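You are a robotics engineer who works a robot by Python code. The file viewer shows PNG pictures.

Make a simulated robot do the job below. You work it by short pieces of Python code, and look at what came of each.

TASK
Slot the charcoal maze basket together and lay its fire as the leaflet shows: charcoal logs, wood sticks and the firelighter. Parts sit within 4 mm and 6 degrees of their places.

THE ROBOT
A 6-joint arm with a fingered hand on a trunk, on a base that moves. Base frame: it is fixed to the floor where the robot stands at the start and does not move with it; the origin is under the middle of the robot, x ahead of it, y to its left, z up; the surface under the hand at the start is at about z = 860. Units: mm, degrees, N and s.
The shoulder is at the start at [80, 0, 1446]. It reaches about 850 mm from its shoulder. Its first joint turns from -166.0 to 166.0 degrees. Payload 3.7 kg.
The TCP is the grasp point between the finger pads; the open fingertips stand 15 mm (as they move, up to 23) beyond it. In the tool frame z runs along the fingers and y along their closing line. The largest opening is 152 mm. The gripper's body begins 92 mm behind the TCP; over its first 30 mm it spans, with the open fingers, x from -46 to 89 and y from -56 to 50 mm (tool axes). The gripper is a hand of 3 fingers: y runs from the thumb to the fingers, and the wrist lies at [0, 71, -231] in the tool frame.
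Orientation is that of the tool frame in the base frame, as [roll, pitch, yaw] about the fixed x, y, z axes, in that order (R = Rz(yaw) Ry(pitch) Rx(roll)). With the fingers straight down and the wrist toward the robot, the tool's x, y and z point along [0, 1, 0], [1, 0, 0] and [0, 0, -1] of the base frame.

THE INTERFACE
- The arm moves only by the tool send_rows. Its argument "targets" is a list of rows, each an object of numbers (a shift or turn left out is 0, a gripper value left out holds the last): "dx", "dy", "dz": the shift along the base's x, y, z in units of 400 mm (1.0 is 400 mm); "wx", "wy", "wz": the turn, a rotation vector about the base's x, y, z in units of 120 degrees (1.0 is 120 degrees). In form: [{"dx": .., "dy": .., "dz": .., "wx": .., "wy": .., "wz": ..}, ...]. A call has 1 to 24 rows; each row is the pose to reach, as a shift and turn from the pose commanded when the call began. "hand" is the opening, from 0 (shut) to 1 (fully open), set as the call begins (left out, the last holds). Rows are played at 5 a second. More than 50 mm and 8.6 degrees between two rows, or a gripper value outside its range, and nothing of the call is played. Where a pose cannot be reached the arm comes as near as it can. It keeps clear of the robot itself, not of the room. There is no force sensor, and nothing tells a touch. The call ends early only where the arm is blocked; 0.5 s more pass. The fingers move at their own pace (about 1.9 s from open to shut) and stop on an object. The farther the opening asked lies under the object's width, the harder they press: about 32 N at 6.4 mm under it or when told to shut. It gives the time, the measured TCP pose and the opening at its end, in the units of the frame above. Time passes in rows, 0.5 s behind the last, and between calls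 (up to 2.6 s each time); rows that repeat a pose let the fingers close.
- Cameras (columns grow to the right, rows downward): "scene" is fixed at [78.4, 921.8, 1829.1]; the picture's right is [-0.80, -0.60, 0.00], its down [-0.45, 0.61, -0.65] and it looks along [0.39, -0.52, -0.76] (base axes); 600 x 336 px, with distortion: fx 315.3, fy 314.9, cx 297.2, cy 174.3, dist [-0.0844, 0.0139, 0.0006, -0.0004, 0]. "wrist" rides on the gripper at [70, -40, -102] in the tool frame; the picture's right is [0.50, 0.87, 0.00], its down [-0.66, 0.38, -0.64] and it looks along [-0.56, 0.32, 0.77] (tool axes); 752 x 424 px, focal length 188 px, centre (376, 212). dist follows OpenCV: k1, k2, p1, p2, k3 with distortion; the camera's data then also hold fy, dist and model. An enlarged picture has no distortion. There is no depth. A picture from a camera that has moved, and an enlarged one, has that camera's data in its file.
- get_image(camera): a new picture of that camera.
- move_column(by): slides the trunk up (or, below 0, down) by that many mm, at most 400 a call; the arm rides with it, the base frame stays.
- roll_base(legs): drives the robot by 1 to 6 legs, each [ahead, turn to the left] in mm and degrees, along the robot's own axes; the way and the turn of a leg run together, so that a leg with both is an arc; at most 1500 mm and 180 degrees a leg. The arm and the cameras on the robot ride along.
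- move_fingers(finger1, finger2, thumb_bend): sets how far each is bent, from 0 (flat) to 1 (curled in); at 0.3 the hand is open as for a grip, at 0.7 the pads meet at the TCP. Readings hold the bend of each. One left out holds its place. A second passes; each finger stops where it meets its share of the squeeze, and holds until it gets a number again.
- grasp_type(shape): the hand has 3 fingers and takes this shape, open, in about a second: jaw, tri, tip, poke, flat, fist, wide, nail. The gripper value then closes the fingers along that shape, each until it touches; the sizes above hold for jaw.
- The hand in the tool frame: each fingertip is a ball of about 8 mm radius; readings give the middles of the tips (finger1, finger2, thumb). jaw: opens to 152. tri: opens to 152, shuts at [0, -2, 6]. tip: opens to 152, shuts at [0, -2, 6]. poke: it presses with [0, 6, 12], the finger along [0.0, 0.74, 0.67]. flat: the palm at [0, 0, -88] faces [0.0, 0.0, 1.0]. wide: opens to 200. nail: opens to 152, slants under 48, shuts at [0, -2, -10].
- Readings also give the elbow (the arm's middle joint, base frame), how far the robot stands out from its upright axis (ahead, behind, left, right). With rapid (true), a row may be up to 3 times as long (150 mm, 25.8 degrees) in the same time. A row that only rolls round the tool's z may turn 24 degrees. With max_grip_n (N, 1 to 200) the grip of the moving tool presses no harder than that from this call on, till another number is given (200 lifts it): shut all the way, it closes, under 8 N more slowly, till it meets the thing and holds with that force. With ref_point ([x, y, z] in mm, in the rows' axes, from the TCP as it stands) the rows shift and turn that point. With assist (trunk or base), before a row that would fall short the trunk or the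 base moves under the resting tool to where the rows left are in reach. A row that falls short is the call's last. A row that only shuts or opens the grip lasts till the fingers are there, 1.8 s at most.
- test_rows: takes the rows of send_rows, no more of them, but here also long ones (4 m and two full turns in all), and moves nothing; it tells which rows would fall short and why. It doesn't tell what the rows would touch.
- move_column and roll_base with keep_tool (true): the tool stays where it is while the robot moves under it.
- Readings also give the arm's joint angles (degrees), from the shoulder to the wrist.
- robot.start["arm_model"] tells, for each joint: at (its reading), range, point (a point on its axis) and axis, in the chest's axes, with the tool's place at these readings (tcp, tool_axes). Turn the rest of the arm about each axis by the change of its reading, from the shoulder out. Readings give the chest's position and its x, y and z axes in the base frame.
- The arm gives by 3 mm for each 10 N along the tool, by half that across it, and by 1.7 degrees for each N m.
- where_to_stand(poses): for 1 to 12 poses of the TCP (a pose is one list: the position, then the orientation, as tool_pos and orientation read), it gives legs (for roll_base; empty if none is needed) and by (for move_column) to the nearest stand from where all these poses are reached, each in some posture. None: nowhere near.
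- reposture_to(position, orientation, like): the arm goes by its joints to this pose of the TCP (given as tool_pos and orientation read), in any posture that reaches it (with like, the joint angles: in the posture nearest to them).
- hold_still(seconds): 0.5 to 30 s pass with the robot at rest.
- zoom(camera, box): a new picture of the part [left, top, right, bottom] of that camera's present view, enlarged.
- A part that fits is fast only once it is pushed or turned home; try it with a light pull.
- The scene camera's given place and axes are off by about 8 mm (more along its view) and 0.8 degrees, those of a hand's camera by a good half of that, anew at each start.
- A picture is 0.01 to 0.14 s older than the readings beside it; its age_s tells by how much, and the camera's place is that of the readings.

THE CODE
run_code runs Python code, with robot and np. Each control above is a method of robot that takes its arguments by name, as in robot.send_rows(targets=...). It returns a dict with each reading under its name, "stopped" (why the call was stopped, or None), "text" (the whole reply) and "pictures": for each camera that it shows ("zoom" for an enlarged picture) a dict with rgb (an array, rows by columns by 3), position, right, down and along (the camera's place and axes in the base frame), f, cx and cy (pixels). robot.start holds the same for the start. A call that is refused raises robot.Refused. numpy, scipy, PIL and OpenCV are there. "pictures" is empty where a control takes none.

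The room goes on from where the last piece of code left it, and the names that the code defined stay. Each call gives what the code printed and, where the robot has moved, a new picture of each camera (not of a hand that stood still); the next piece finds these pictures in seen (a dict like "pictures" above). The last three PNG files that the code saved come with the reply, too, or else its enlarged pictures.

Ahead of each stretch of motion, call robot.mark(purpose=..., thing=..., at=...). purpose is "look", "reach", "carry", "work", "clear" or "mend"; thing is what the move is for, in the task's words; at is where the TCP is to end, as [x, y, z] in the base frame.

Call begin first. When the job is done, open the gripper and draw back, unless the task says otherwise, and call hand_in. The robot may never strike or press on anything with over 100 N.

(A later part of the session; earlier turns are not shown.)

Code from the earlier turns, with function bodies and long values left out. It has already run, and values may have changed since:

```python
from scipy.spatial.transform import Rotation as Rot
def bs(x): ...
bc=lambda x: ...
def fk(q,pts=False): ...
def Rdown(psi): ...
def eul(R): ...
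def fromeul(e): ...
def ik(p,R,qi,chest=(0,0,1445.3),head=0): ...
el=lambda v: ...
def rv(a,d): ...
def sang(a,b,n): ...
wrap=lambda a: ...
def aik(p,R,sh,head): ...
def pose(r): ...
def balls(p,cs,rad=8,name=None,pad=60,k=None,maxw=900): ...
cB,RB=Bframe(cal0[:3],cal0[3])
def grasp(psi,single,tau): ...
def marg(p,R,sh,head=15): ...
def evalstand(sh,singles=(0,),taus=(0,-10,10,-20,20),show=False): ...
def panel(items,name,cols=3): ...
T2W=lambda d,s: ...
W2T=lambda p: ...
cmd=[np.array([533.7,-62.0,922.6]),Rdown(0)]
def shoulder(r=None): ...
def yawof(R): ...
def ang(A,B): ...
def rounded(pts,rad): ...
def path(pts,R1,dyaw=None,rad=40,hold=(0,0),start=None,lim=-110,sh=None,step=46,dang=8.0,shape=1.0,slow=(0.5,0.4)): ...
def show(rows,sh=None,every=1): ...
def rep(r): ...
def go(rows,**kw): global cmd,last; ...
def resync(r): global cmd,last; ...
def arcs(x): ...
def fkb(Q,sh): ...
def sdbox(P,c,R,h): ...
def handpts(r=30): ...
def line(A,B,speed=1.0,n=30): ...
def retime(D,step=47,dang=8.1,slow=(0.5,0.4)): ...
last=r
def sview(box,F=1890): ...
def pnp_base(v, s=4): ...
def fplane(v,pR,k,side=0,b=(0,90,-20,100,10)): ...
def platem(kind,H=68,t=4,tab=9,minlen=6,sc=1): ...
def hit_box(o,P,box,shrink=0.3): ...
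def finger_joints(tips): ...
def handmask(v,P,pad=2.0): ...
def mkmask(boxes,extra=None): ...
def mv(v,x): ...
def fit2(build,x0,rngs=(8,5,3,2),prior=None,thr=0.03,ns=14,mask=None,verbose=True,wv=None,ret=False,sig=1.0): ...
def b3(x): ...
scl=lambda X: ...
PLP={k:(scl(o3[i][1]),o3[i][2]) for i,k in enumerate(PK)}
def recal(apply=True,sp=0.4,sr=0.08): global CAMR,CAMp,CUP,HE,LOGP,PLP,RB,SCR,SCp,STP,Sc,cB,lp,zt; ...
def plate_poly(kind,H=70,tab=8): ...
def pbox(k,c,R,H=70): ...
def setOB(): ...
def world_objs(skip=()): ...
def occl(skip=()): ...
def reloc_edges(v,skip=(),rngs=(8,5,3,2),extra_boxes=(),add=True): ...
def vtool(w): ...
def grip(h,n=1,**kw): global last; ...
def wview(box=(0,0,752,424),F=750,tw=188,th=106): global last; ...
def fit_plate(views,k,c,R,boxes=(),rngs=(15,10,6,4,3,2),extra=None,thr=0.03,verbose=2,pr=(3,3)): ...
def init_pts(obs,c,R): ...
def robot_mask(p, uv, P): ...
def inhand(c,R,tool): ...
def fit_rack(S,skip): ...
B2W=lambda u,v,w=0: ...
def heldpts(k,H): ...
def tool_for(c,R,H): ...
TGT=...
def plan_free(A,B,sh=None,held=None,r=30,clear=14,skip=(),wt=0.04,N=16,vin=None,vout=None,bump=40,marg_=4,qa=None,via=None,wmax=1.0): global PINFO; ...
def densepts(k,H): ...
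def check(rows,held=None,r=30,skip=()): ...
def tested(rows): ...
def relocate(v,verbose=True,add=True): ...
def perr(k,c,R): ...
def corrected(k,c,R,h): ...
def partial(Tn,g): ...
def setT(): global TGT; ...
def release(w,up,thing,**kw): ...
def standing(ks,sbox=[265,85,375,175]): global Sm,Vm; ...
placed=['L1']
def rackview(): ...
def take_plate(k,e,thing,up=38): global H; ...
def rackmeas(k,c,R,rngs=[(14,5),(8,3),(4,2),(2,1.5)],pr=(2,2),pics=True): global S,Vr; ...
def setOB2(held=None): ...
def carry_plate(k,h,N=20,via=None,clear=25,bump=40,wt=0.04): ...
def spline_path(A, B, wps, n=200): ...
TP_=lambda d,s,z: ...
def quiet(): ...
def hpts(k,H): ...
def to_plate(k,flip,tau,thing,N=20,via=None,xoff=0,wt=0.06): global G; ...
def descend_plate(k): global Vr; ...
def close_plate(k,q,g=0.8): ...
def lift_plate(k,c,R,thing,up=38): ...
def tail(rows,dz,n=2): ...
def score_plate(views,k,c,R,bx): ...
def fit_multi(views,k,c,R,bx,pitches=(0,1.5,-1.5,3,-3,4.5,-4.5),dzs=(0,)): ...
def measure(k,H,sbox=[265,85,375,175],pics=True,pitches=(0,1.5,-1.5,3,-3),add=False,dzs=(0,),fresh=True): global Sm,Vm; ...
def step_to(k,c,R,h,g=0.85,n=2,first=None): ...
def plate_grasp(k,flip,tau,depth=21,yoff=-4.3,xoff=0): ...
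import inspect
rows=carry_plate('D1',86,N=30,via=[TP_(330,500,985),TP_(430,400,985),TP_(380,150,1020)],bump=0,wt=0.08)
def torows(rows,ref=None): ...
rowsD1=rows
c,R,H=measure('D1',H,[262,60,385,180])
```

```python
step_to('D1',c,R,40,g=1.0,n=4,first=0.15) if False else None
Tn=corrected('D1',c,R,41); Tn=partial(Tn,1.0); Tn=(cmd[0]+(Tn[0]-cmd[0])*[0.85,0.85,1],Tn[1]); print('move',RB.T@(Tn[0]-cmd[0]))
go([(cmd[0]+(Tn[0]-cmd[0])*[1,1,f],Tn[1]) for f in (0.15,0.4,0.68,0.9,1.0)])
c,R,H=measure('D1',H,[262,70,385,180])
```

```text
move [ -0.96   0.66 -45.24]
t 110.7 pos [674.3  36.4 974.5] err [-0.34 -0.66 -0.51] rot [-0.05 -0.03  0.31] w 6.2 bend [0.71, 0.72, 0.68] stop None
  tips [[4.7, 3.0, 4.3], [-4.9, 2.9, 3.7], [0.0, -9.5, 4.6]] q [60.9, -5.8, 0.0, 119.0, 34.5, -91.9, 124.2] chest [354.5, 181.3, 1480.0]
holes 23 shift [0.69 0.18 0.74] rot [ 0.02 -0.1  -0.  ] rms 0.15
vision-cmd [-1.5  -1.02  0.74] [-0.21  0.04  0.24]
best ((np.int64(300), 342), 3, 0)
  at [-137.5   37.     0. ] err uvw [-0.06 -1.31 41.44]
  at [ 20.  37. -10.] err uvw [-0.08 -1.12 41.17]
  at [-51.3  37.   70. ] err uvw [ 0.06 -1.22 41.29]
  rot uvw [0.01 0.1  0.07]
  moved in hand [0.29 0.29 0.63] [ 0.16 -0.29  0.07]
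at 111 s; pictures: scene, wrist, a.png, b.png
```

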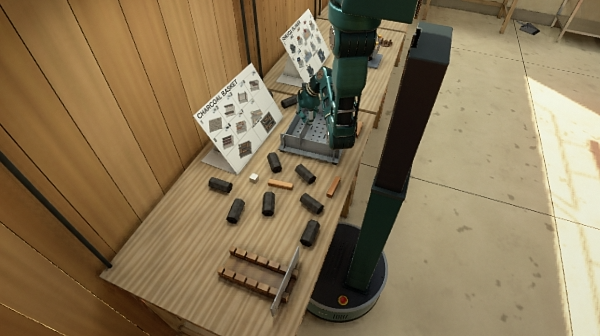

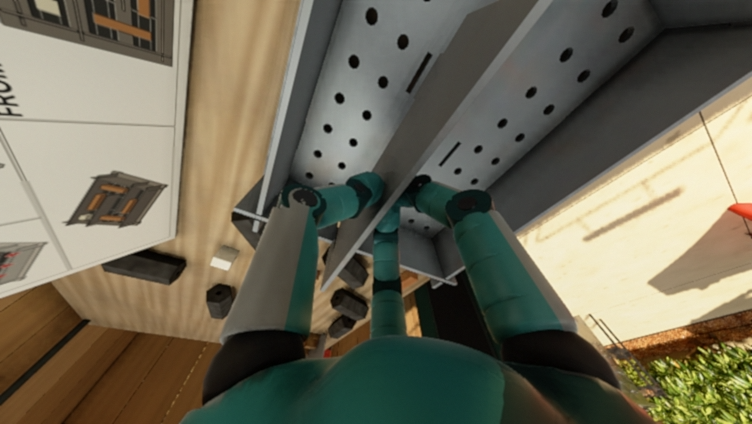

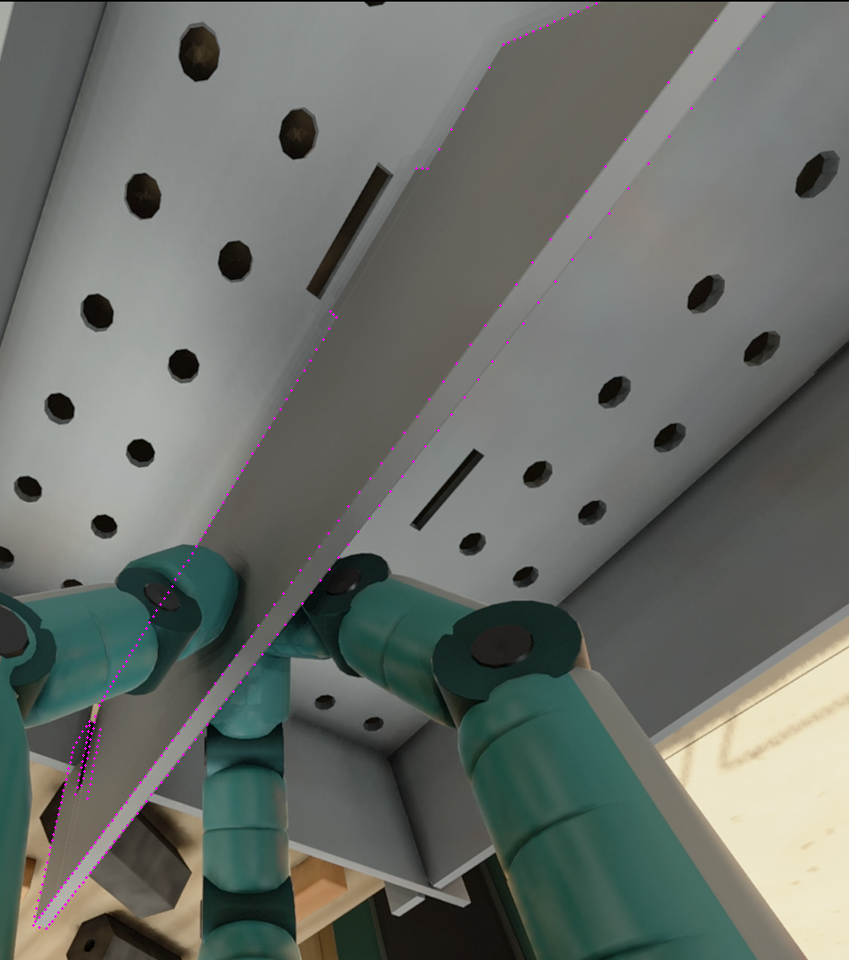

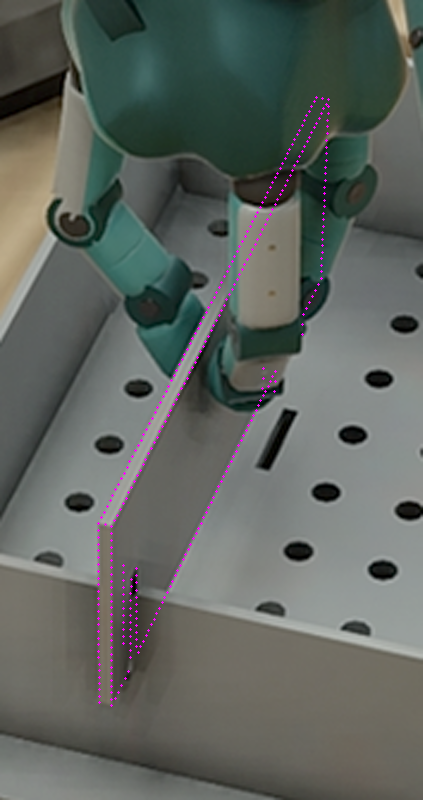

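```python
Tn=corrected('D1',c,R,13.5); Tn=(cmd[0]+(Tn[0]-cmd[0])*[0.85,0.85,1],Tn[1]); print('move',RB.T@(Tn[0]-cmd[0]))
go([(cmd[0]+(Tn[0]-cmd[0])*[1,1,f],Tn[1]) for f in (0.08,0.3,0.6,0.85,1.0)])
c,R,H=measure('D1',H,[262,80,385,180])
```

```text
move [ -0.03   1.03 -27.79]
t 112.2 pos [675.1  36.1 947.1] err [-0.52 -1.31 -0.12] rot [ 0.05 -0.01  0.38] w 6.2 bend [0.71, 0.72, 0.68] stop None
  tips [[4.7, 3.0, 4.3], [-4.9, 2.9, 3.7], [0.0, -9.5, 4.6]] q [60.6, -6.7, 0.0, 113.7, 34.4, -86.6, 120.9] chest [354.4, 181.3, 1480.0]
holes 26 shift [ 0.23  1.57 -0.12] rot [ 0.09 -0.02  0.03] rms 0.24
vision-cmd [-0.88 -1.03  0.7 ] [-0.13  0.02  0.32]
best ((np.int64(280), 319), 0, 0)
  at [-137.5   37.     0. ] err uvw [-0.11  0.22 13.34]
  at [ 20.  37. -10.] err uvw [-0.09  0.82 13.72]
  at [-51.3  37.   70. ] err uvw [-0.28  0.44 13.55]
  rot uvw [ 0.08 -0.14  0.21]
  moved in hand [-0.49 -0.04 -0.1 ] [ 0.05  0.21 -0.13]
at 112 s; pictures: scene, wrist, a.png, b.png
```

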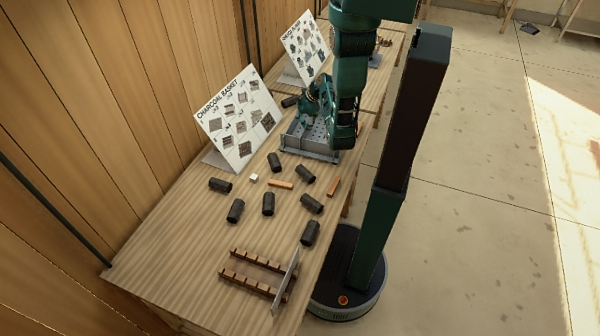

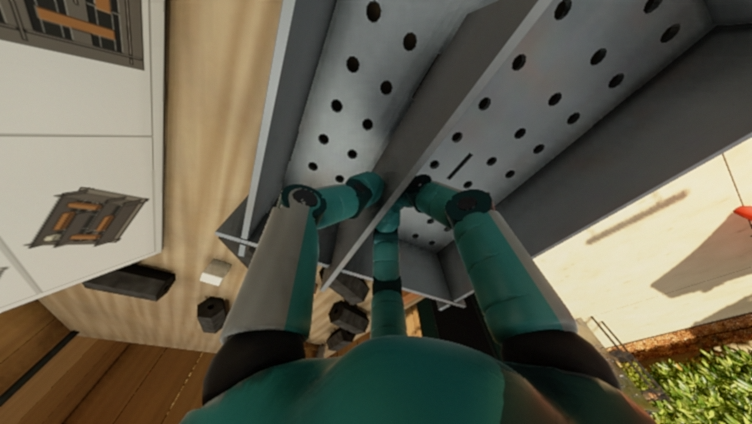

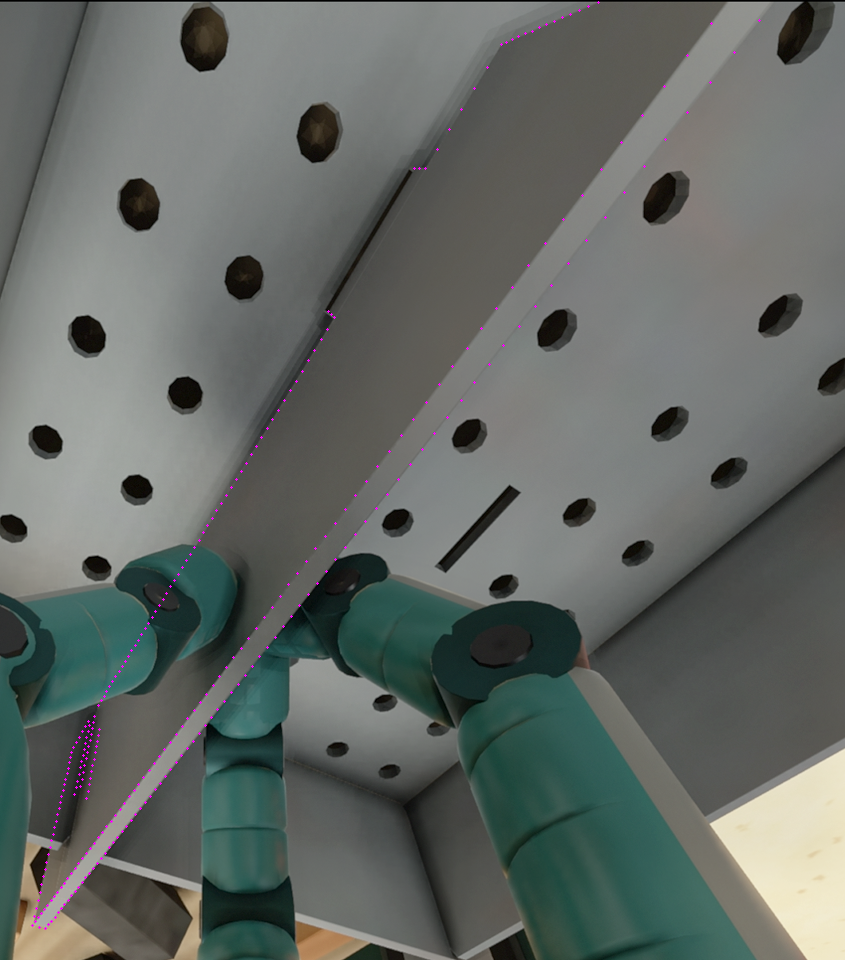

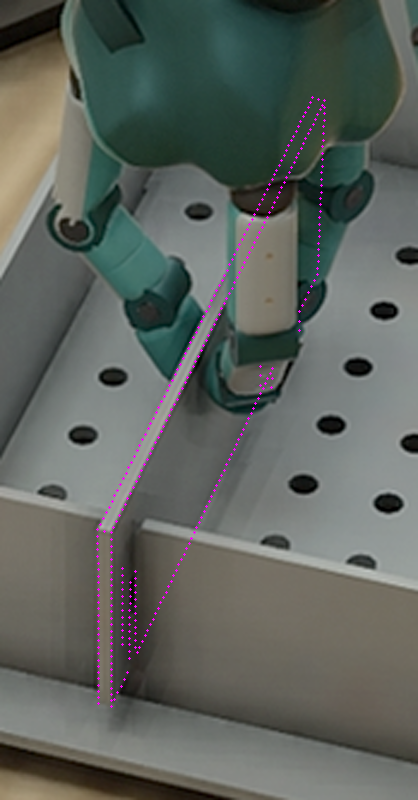

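```python
Tn=partial(corrected('D1',c,R,5.5),0.8); Tn=(np.r_[Tn[0][:2],corrected('D1',c,R,5.5)[0][2]],Tn[1]); print('move',RB.T@(Tn[0]-cmd[0]))
go([(cmd[0]+(Tn[0]-cmd[0])*[1,1,f],Tn[1]) for f in (0.2,0.6,1.0)])
c,R,H=measure('D1',H,[262,80,385,180])
```

```text
move [ 0.18 -0.37 -8.05]
t 113.2 pos [675.6  37.1 938.3] err [ 0.29 -0.03 -0.87] rot [-0.    0.11  0.15] w 6.2 bend [0.71, 0.72, 0.68] stop None
  tips [[4.7, 3.0, 4.3], [-4.9, 2.9, 3.7], [0.0, -9.5, 4.6]] q [60.3, -6.9, 0.0, 111.9, 34.1, -84.7, 120.5] chest [352.1, 181.3, 1477.8]
holes 23 shift [ 0.71  0.55 -1.56] rot [-0.01  0.01  0.03] rms 0.22
vision-cmd [-0.49 -0.35 -0.31] [-0.23  0.1   0.07]
best ((np.int64(264), 307), -1.5, 0)
  at [-137.5   37.     0. ] err uvw [-0.85 -0.19  4.71]
  at [ 20.  37. -10.] err uvw [-0.87  0.71  4.46]
  at [-51.3  37.   70. ] err uvw [-0.74  0.88  4.57]
  rot uvw [-0.44  0.09  0.36]
  moved in hand [-0.16 -0.18 -0.1 ] [-0.35 -0.18 -0.58]
at 113 s; pictures: scene, wrist, a.png, b.png
```

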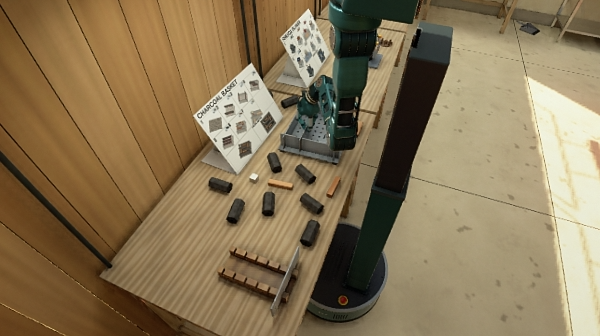

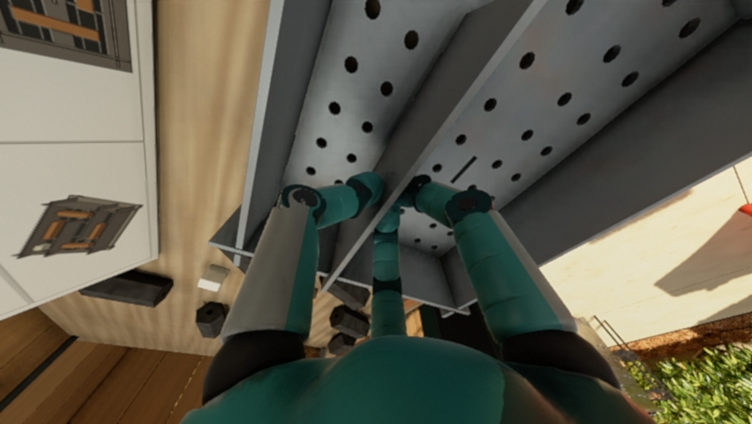

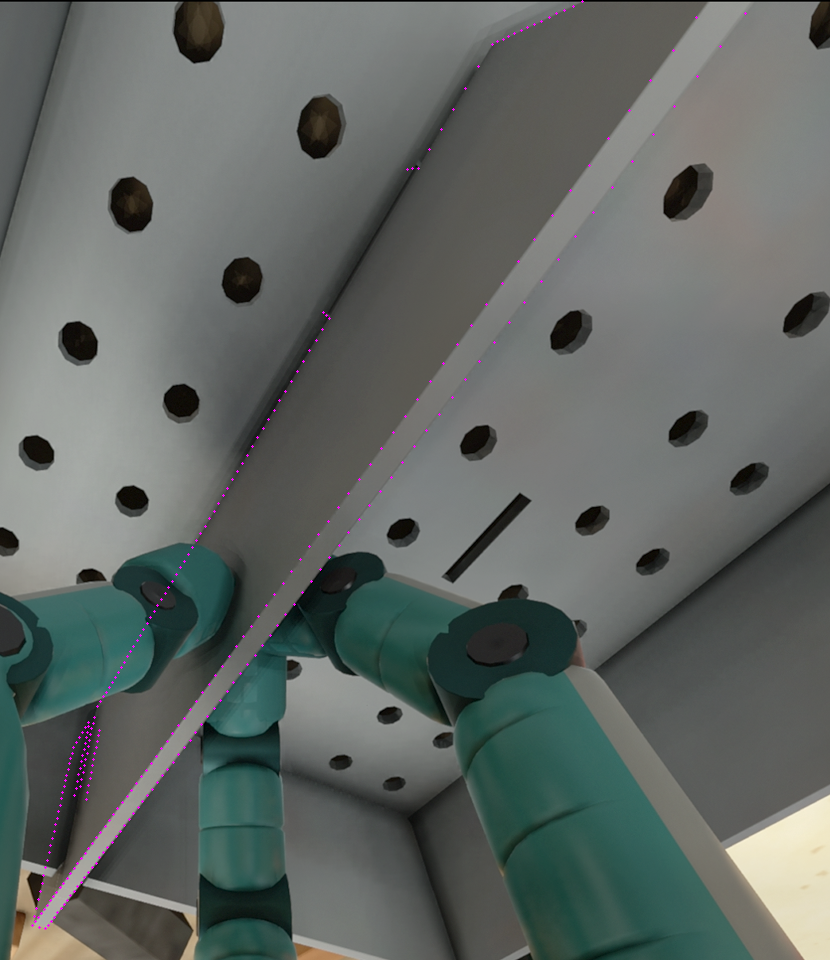

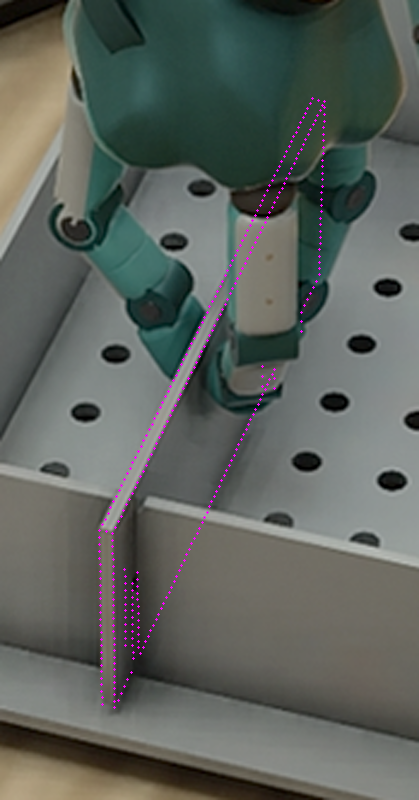

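```python
Tc=corrected('D1',c,R,-2.2); Tn=partial(Tc,0.5); Tn=(np.r_[Tn[0][:2],Tc[0][2]],Tn[1]); print('move',RB.T@(Tn[0]-cmd[0]))
go([(cmd[0]+(Tn[0]-cmd[0])*[1,1,f],Tn[1]) for f in (0.55,1.0)])
c,R,H=measure('D1',H,[262,80,385,180])
```

```text
move [ 0.37 -0.38 -6.8 ]
t 113.9 pos [675.8  35.2 934.1] err [ 0.74 -1.46  1.73] rot [-0.31  0.25  0.23] w 6.2 bend [0.71, 0.72, 0.68] stop None
  tips [[4.7, 3.0, 4.3], [-4.9, 2.9, 3.7], [0.0, -9.5, 4.6]] q [60.5, -7.2, 0.0, 111.1, 34.3, -83.8, 119.7] chest [352.2, 181.5, 1477.9]
holes 24 shift [ 1.34 -0.21  0.53] rot [0.05 0.06 0.11] rms 0.27
vision-cmd [-0.3  -0.31  2.26] [-0.37  0.12  0.2 ]
best ((np.int64(256), 299), -1.5, 0)
  at [-137.5   37.     0. ] err uvw [-0.07  0.15  0.01]
  at [ 20.  37. -10.] err uvw [-0.02  0.7   0.7 ]
  at [-51.3  37.   70. ] err uvw [-0.37  0.56  0.39]
  rot uvw [-0.08 -0.25  0.21]
  moved in hand [ 0.03  0.09 -0.03] [0.2  0.16 0.12]
at 114 s; pictures: scene, wrist, a.png, b.png
```

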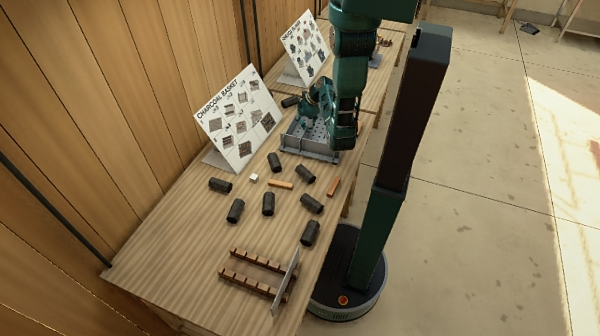

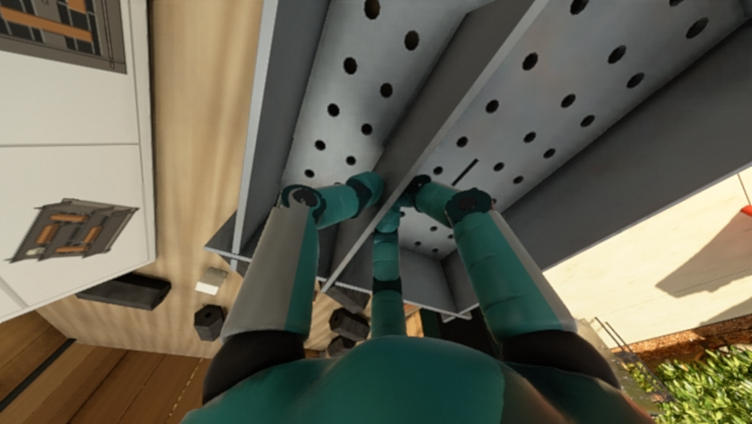

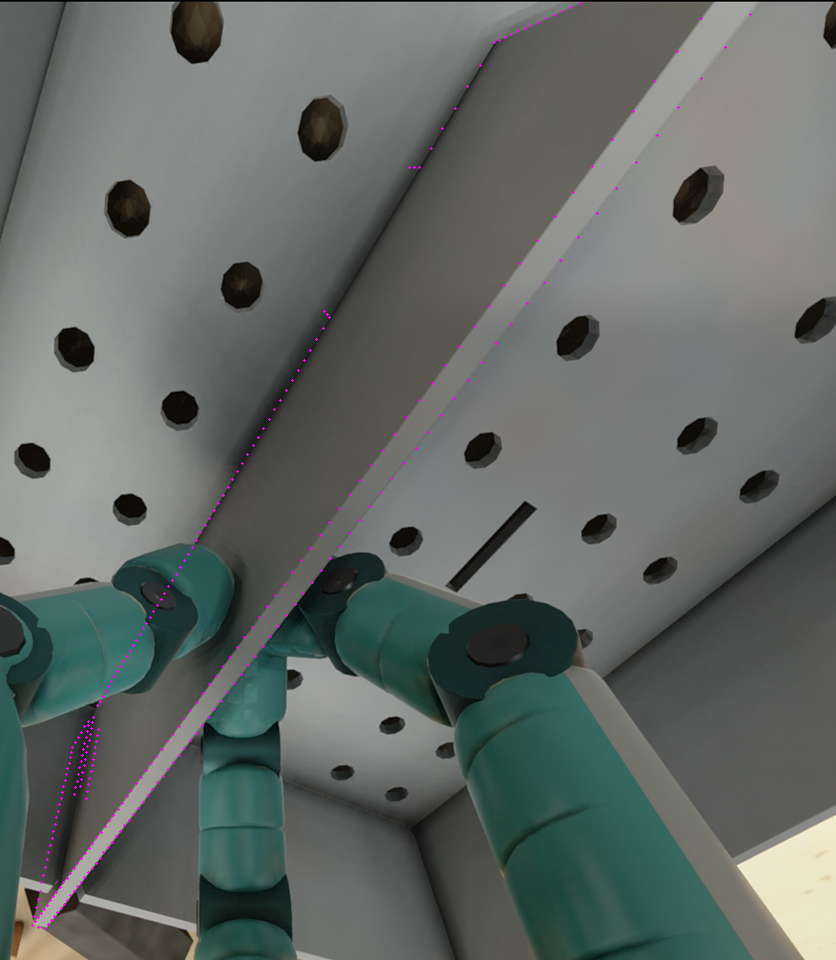

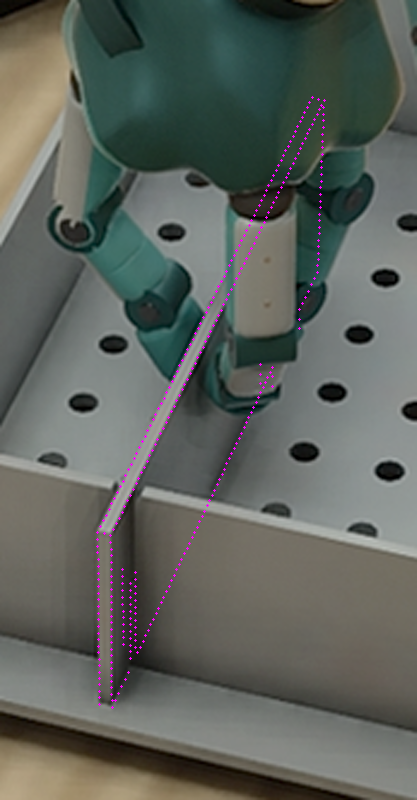

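```python
PLP['D1']=TGT['D1']; placed.append('D1')
release(26,42,'far divider')
standing(['D1'])
for tau in (0,5,10):
    G_=plate_grasp('D2',False,tau); print(tau,yawof(G_[1]),[marg(G_[0]+[0,0,dz],G_[1],*shoulder()) for dz in (0,20,40,60)])
```

```text
t 115.9 pos [674.9  35.8 974. ] err [-0.16 -0.86 -0.37] rot [-0.28  0.15  0.13] w 26.0 bend [0.63, 0.63, 0.63] stop None
  tips [[18.0, 11.2, 5.4], [-18.1, 10.1, 6.1], [-0.2, -21.3, 6.2]] q [60.9, -5.8, 0.0, 118.8, 34.3, -91.4, 124.5] chest [352.5, 181.7, 1477.8]
holes 27 shift [0.81 0.04 0.27] rot [-0.06 -0.13 -0.08] rms 0.19
vision-cmd [-1.27 -1.59  0.89]
n 300 med 0.18 inl 0.97 sd 
plate corr [ 0.2   0.32  0.12  0.1  -0.    0.08]
  at [-137.5   37.     0. ] err uvw [0.2  0.32 0.12]
  at [ 20.  37. -10.] err uvw [0.2  0.55 0.12]
  at [-51.3  37.   70. ] err uvw [0.2  0.32 0.12]
  rot uvw [ 0.1  -0.    0.08]
0 14.90645325103701 [(np.float64(16.705162877304744), array([-78.08,  28.16,   0.  ,  62.55,  39.42, -98.29,  81.11])), (np.float64(13.160607893354793), array([ -78.08,   27.81,    0.  ,   67.49,   39.95, -101.84,   84.1 ])), (np.float64(9.842812875602945), array([ -78.08,   27.8 ,    0.  ,   71.85,   40.62, -105.16,   86.99])), (np.float64(6.70974379971625), array([ -78.08,   28.08,    0.  ,   75.73,   41.44, -108.29,   89.84]))]
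5 14.906453251037014 [(np.float64(18.037654999134787), array([-77.51,  23.96,   0.  ,  69.45,  40.28, -96.96,  79.29])), (np.float64(14.666314439172979), array([ -77.51,   23.82,    0.  ,   74.02,   40.71, -100.33,   82.2 ])), (np.float64(11.461896145780429), array([ -77.51,   23.97,    0.  ,   78.11,   41.3 , -103.54,   85.05])), (np.float64(8.399631634574305), array([ -77.51,   24.39,    0.  ,   81.8 ,   42.04, -106.6 ,   87.87]))]
10 14.906453251037014 [(np.float64(20.044183848445257), array([-76.89,  20.1 ,   0.  ,  75.07,  41.19, -94.96,  76.85])), (np.float64(16.777204859358335), array([-76.89,  20.08,   0.  ,  79.44,  41.52, -98.22,  79.74])), (np.float64(13.638094871212573), array([ -76.89,   20.33,    0.  ,   83.4 ,   42.01, -101.36,   82.58])), (np.float64(10.610713382665466), array([ -76.89,   20.83,    0.  ,   86.99,   42.64, -104.39,   85.41]))]
at 116 s; pictures: scene, wrist, a.png, b.png
```

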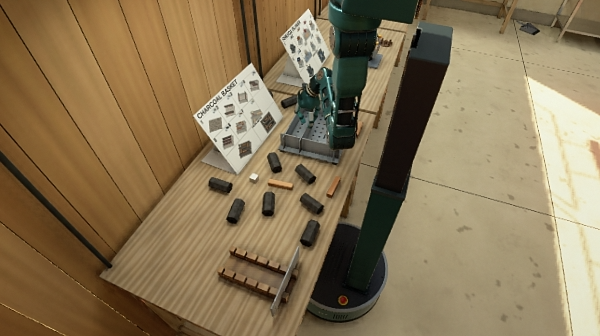

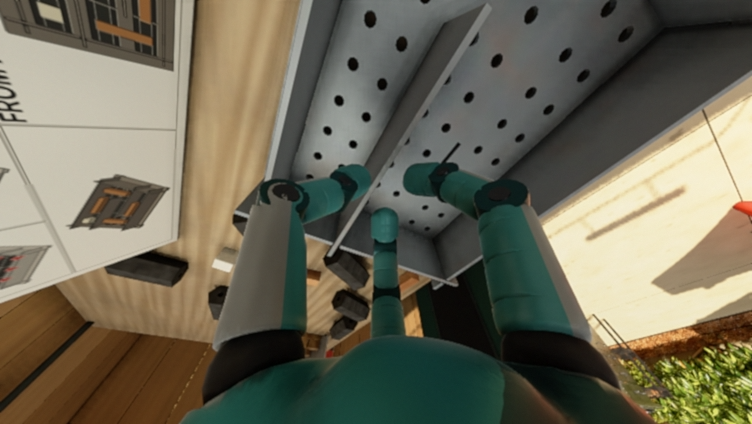

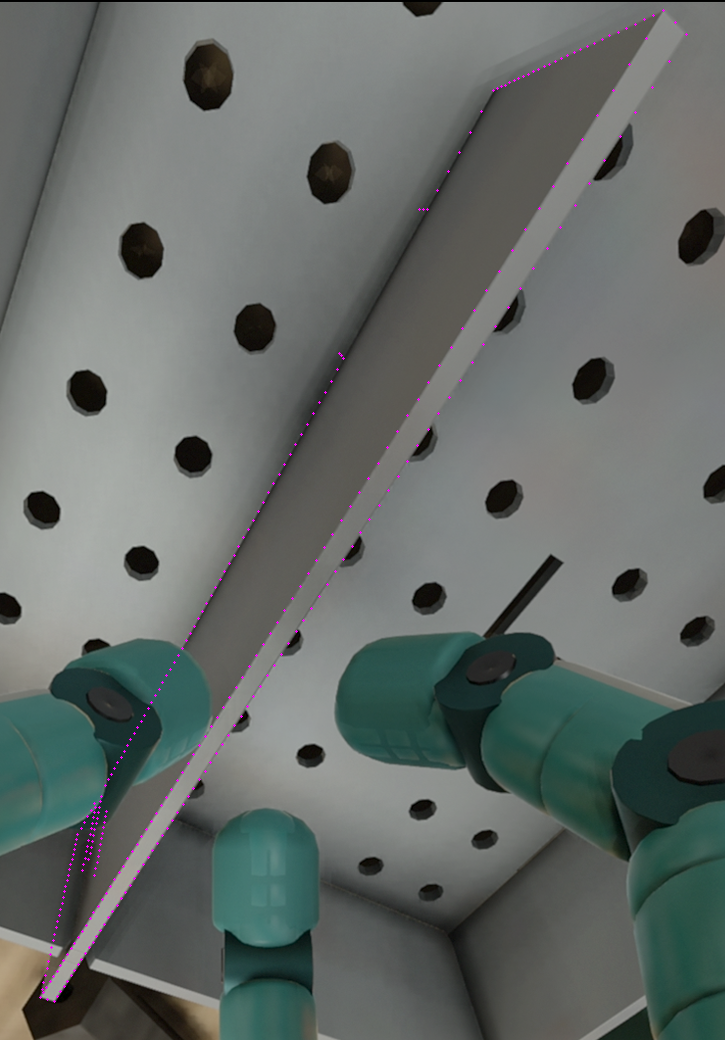

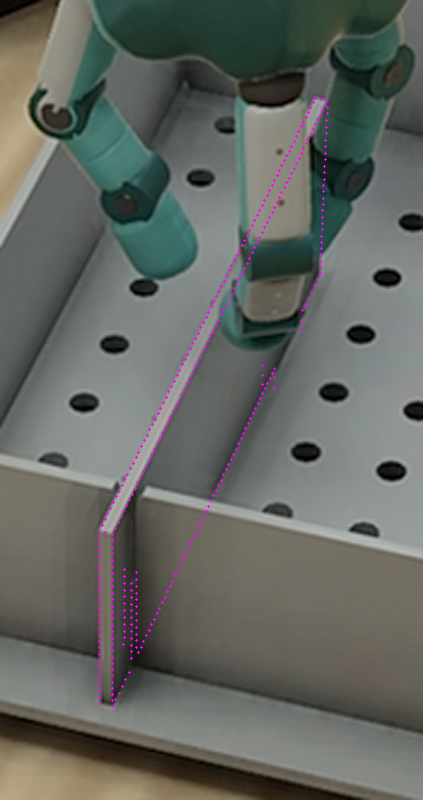

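```python
for tau in (0,5):
    G_=plate_grasp('D2',False,tau); Hh=inhand(*PLP['D2'],G_)
    print(tau,[round(marg(*tool_for(TGT['D2'][0]+[0,0,h],TGT['D2'][1],Hh),*shoulder())[0]) for h in (0,40,86,105)])
rows=to_plate('D2',False,0,'near divider',N=20)
show(rows,every=3); tested(rows)
```

```text
0 [19, 13, 6, 3]
5 [23, 16, 9, 6]
free: {'len': 720.1, 'rot': 178.4, 'tilt': 0.8, 'clear': 2.9, 'ends': 2.9, 'mid': 21.1, 'jm': 10.2}
22
clear: 4fat 11fat 17fat 21fat 22fat 37fat 63fat 61log3 65log3 60log2 59log2 58log2 59log2 59log2 66log2 68D2 48D2 34D2 24D2 19D2 12D2 8D2
0 [673.  62. 980.] T [ 258. -114.] yaw -157 tilt 1 (array([ 57.,  -8., 122.,  35., -94., 123.]), 21)
3 [659. 162. 994.] T [270. -14.] yaw -132 tilt 1 (array([  41.,  -13.,  130.,   38., -101.,  119.]), 14)
6 [632. 256. 983.] T [268.  84.] yaw -107 tilt 1 (array([  18.,  -18.,  131.,   39., -100.,  115.]), 15)
9 [585. 345. 979.] T [246. 182.] yaw -82 tilt 1 (array([ -9., -18., 130.,  39., -98., 116.]), 17)
12 [527. 431. 980.] T [212. 280.] yaw -56 tilt 1 (array([-36., -12., 125.,  39., -98., 119.]), 17)
15 [455. 520. 985.] T [166. 384.] yaw -31 tilt 1 (array([ -58.,    1.,  114.,   40., -100.,  116.]), 15)
18 [376. 603. 990.] T [111. 485.] yaw -6 tilt 0 (array([ -73.,   17.,   93.,   42., -103.,  106.]), 12)
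21 [339. 637. 969.] T [ 84. 528.] yaw 15 tilt 0 (array([ -78.,   28.,   71.,   41., -105.,   87.]), 10)
at 116 s; pictures: scene, wrist
```

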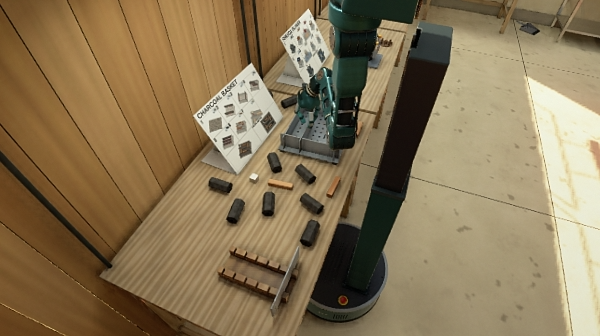

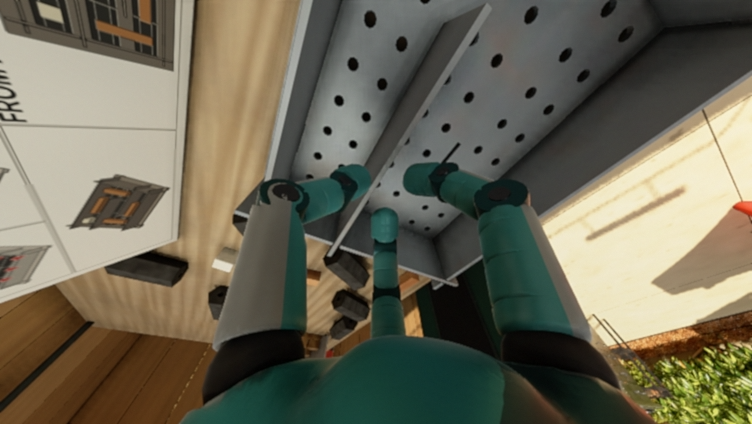

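```python
go(rows)
V=wview((0,0,752,370)); Vr=reloc_edges(V,skip=tuple(placed),rngs=(10,6,4,3,2)); pt,Rt=vtool(Vr); c,R=PLP['D2']
q=Rt.T@(c-[0,0,19]-pt); print('vision-cmd',pt-cmd[0],'plate point in tool',q)
assert abs(q[1]+4.4)<5
q=descend_plate('D2')
```

```text
t 120.9 pos [338.7 636.5 968.9] err [-0.61 -0.86 -0.18] rot [-0.24  0.14  0.19] w 26.0 bend [0.63, 0.63, 0.63] stop None
  tips [[18.0, 11.2, 5.4], [-18.1, 10.1, 6.1], [-0.2, -21.3, 6.2]] q [-78.2, 27.9, 0.0, 70.9, 40.7, -104.6, 86.5] chest [352.6, 181.6, 1477.8]
n 428 med 0.36 inl 0.89 sd 
cam corr [-0.63 -0.17 -0.52  0.1  -0.05 -0.06]
vision-cmd [-0.86 -0.61 -0.49] plate point in tool [ 0.35 -3.22 41.52]
t 122.0 pos [341.2 637.4 930.8] err [ 1.89  0.04 -0.28] rot [ 0.08 -0.29  0.09] w 26.0 bend [0.63, 0.63, 0.63] stop None
  tips [[18.0, 11.2, 5.4], [-18.1, 10.1, 6.1], [-0.2, -21.3, 6.2]] q [-78.2, 28.0, 0.0, 62.6, 39.1, -98.1, 81.1] chest [353.2, 180.7, 1478.9]
n 272 med 0.33 inl 0.91 sd 
cam corr [-1.53 -0.14 -1.16 -0.1  -0.1   0.06]
vision-cmd [ 0.05 -0.6  -0.49] plate point in tool [ 0.58 -4.22  3.48]
at 122 s; pictures: scene, wrist, a.png
```

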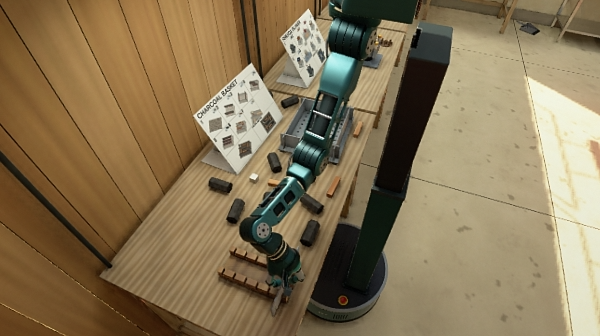

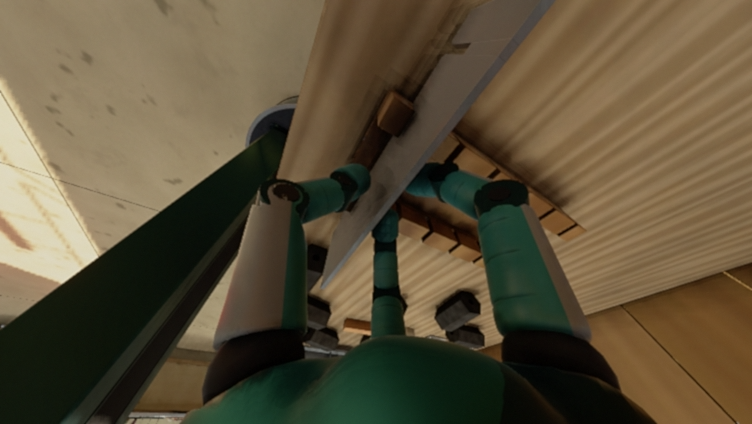

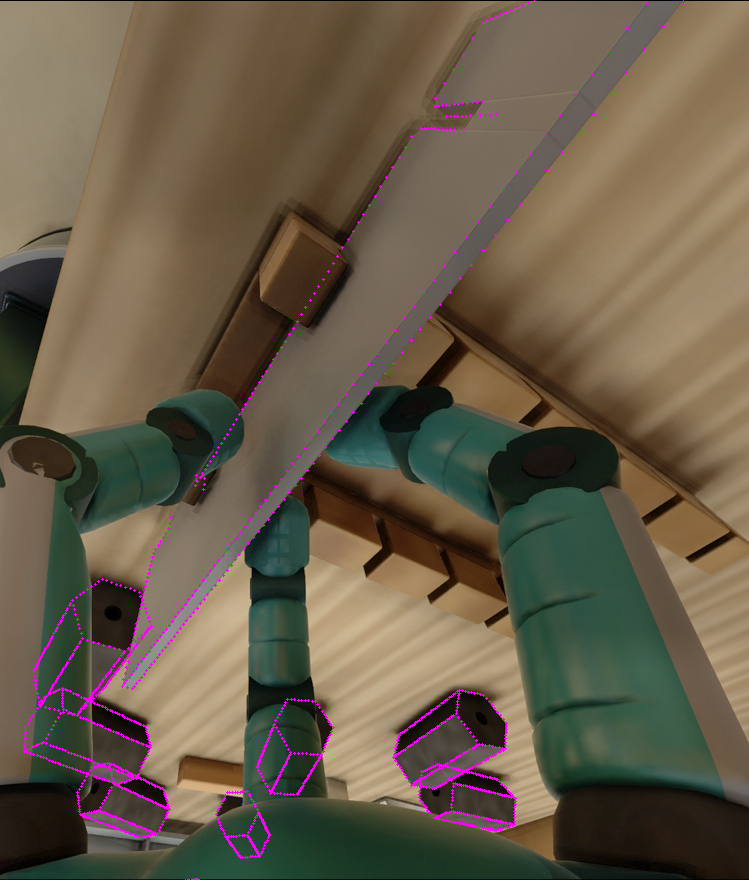

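```python
c,R,H=close_plate('D2',q,g=0.5)
assert abs(H[0][2]+16.4)<2.5 and abs(H[0][0])<3
c,R,H=lift_plate('D2',c,R,'near divider')
rows=carry_plate('D2',86,N=22,bump=30,wt=0.08,clear=20)
show(rows,every=3); tested(rows)
```

```text
shift [0.09 0.02 0.  ]
t 124.4 pos [339.6 638.9 930.3] err [ 0.2   1.52 -0.78] rot [ 0.08 -0.29 -0.01] w 5.5 bend [0.71, 0.72, 0.68] stop None
  tips [[5.5, 2.3, 5.4], [-4.8, 3.3, 2.9], [0.4, -10.7, 5.0]] q [-78.3, 28.1, 0.0, 62.6, 39.1, -98.1, 81.2] chest [352.8, 181.8, 1478.8]
n 136 med 0.33 inl 0.94 sd 
cam corr [-0.22 -0.32  0.47 -0.01  0.03 -0.02]
vision-cmd [-0.3   0.86 -0.08] [ 0.2  -0.32 -0.01]
n 307 med 0.31 inl 0.87 sd 
plate corr [-0.68 -0.26  2.06  0.19  0.7   0.3 ]
in hand [ -0.2   -4.47 -17.17] from slot [-0.68 -0.26  2.06] [0.19 0.7  0.3 ]
t 126.2 pos [340.  638.2 968.5] err [ 0.45  0.78 -0.58] rot [ 0.08 -0.29  0.09] w 5.5 bend [0.71, 0.72, 0.68] stop None
  tips [[5.5, 2.3, 5.4], [-4.8, 3.3, 2.9], [0.4, -10.7, 5.0]] q [-78.2, 27.7, 0.0, 71.5, 40.2, -104.7, 86.6] chest [352.8, 181.7, 1478.8]
n 275 med 0.31 inl 0.93 sd 
cam corr [-0.65  0.61  0.26  0.04  0.02  0.01]
vision-cmd [0.24 0.4  0.15] [ 0.23 -0.3   0.07]
n 317 med 0.29 inl 0.87 sd 
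plate corr [-0.52  0.41  2.06  0.18  0.48  0.26]
in hand [  0.23  -4.37 -16.93] from slot [-0.53  0.41 40.06] [0.18 0.48 0.26]
free: {'len': 868.4, 'rot': 178.0, 'tilt': 1.3, 'clear': 8.0, 'ends': 8.0, 'mid': 18.6, 'jm': 3.7}
24
clear: 11rack 23rack 21log6 21log6 28log6 36log6 42log6 39log2 38log5 36log5 39log5 51log5 59log3 58log3 61fat 31fat 26fat 28fat 18D1 18fat 19fat 18fat 14fat 6fat
0 [354. 626. 973.] T [ 96. 513.] yaw 11 tilt 0 (array([ -76.,   25.,   77.,   41., -106.,   90.]), 9)
3 [437. 554. 984.] T [157. 422.] yaw -13 tilt 0 (array([ -62.,   10.,  103.,   42., -107.,  105.]), 8)
6 [516. 471. 990.] T [212. 322.] yaw -38 tilt 0 (array([ -43.,   -3.,  119.,   42., -107.,  112.]), 8)
9 [583. 387. 999.] T [255. 223.] yaw -63 tilt 0 (array([ -19.,  -10.,  128.,   42., -108.,  114.]), 7)
12 [ 641.  301. 1010.] T [289. 125.] yaw -88 tilt 0 (array([   7.,  -10.,  131.,   43., -110.,  115.]), 5)
15 [ 684.  207. 1026.] T [306.  23.] yaw -113 tilt 1 (array([  30.,   -6.,  131.,   43., -111.,  119.]), 4)
18 [ 689.   84. 1033.] T [279. -97.] yaw -138 tilt 1 (array([  54.,   -1.,  127.,   43., -111.,  120.]), 4)
21 [ 653.  -49. 1033.] T [ 210. -216.] yaw -157 tilt 1 (array([  76.,    8.,  116.,   44., -111.,  117.]), 4)
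23 [ 634.  -82. 1020.] T [ 182. -244.] yaw -163 tilt 0 (array([  81.,   10.,  111.,   42., -109.,  116.]), 6)
at 126 s; pictures: scene, wrist, a.png, b.png
```

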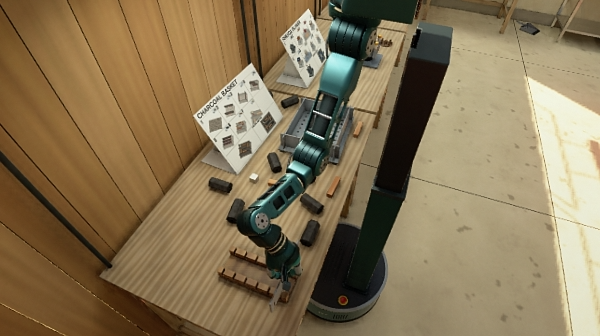

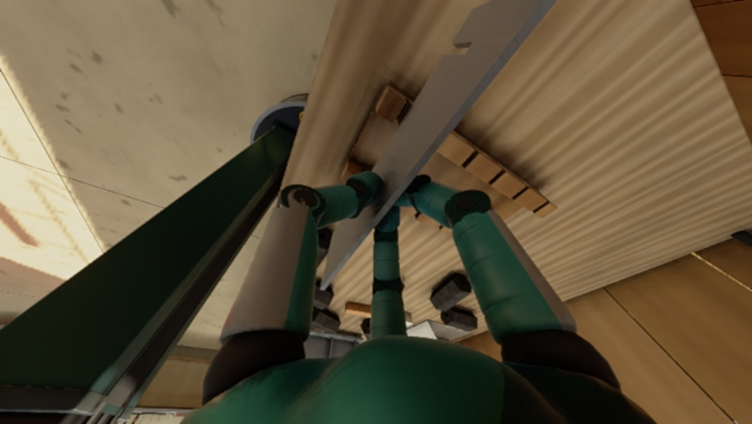

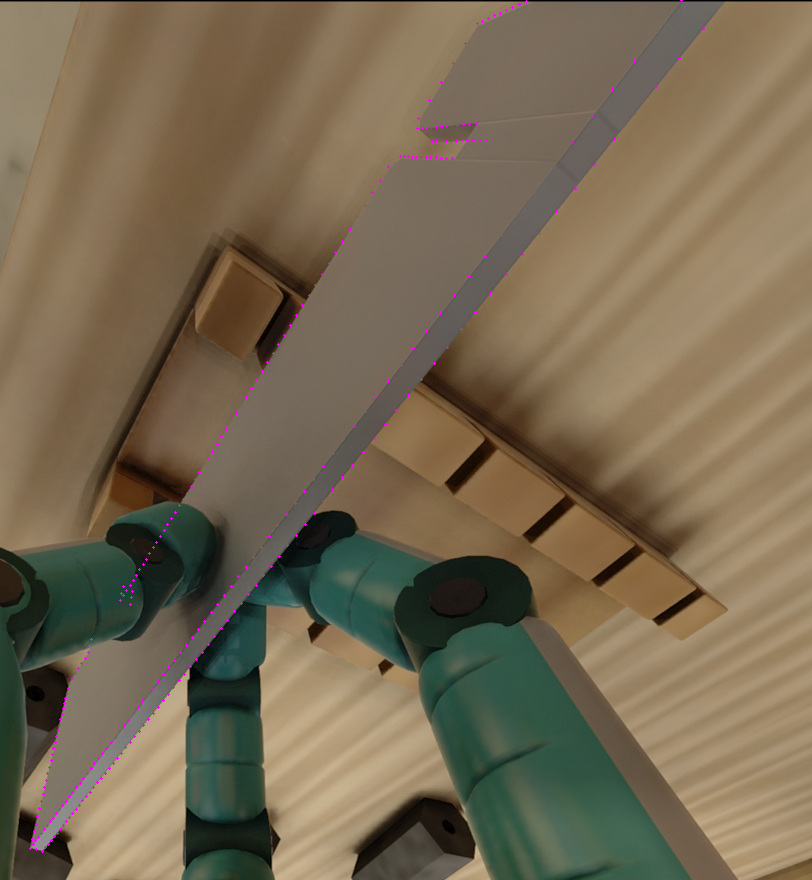

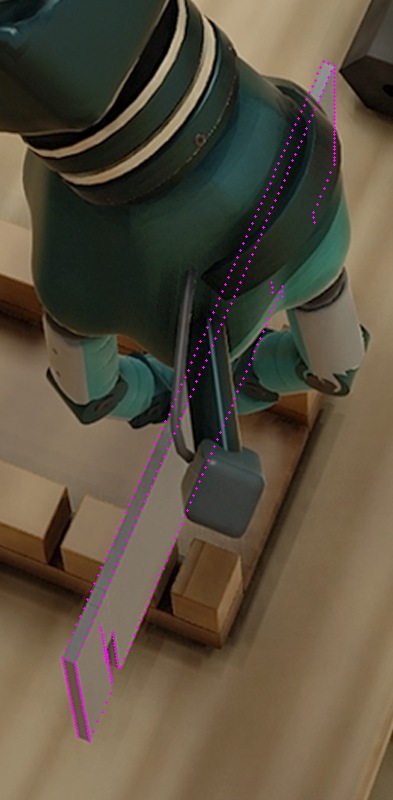

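```python
go(rows)
c,R,H=measure('D2',H,[275,60,385,175])
```

```text
t 131.5 pos [ 633.2  -81.2 1018.4] err [-0.37  1.23 -1.3 ] rot [0.17 0.19 0.49] w 5.5 bend [0.71, 0.72, 0.68] stop None
  tips [[5.5, 2.3, 5.4], [-4.8, 3.3, 2.9], [0.4, -10.7, 5.0]] q [80.6, 9.5, 0.0, 110.9, 42.4, -109.4, 115.4] chest [355.0, 181.6, 1479.8]
holes 29 shift [2.32 0.3  0.53] rot [-0.04  0.2   0.02] rms 0.13
vision-cmd [-0.79  1.87  0.04] [0.03 0.26 0.4 ]
best ((np.int64(222), 269), 0, 0)
  at [137.5 -37.   -0. ] err uvw [-1.49 -0.02 86.04]
  at [-20. -37. -10.] err uvw [-1.44 -0.86 85.38]
  at [ 51.3 -37.   70. ] err uvw [-1.79 -0.02 85.68]
  rot uvw [-0.35 -0.24  0.28]
  moved in hand [ 0.28 -0.1   0.34] [-0.11  0.35  0.12]
at 131 s; pictures: scene, wrist, a.png, b.png
```

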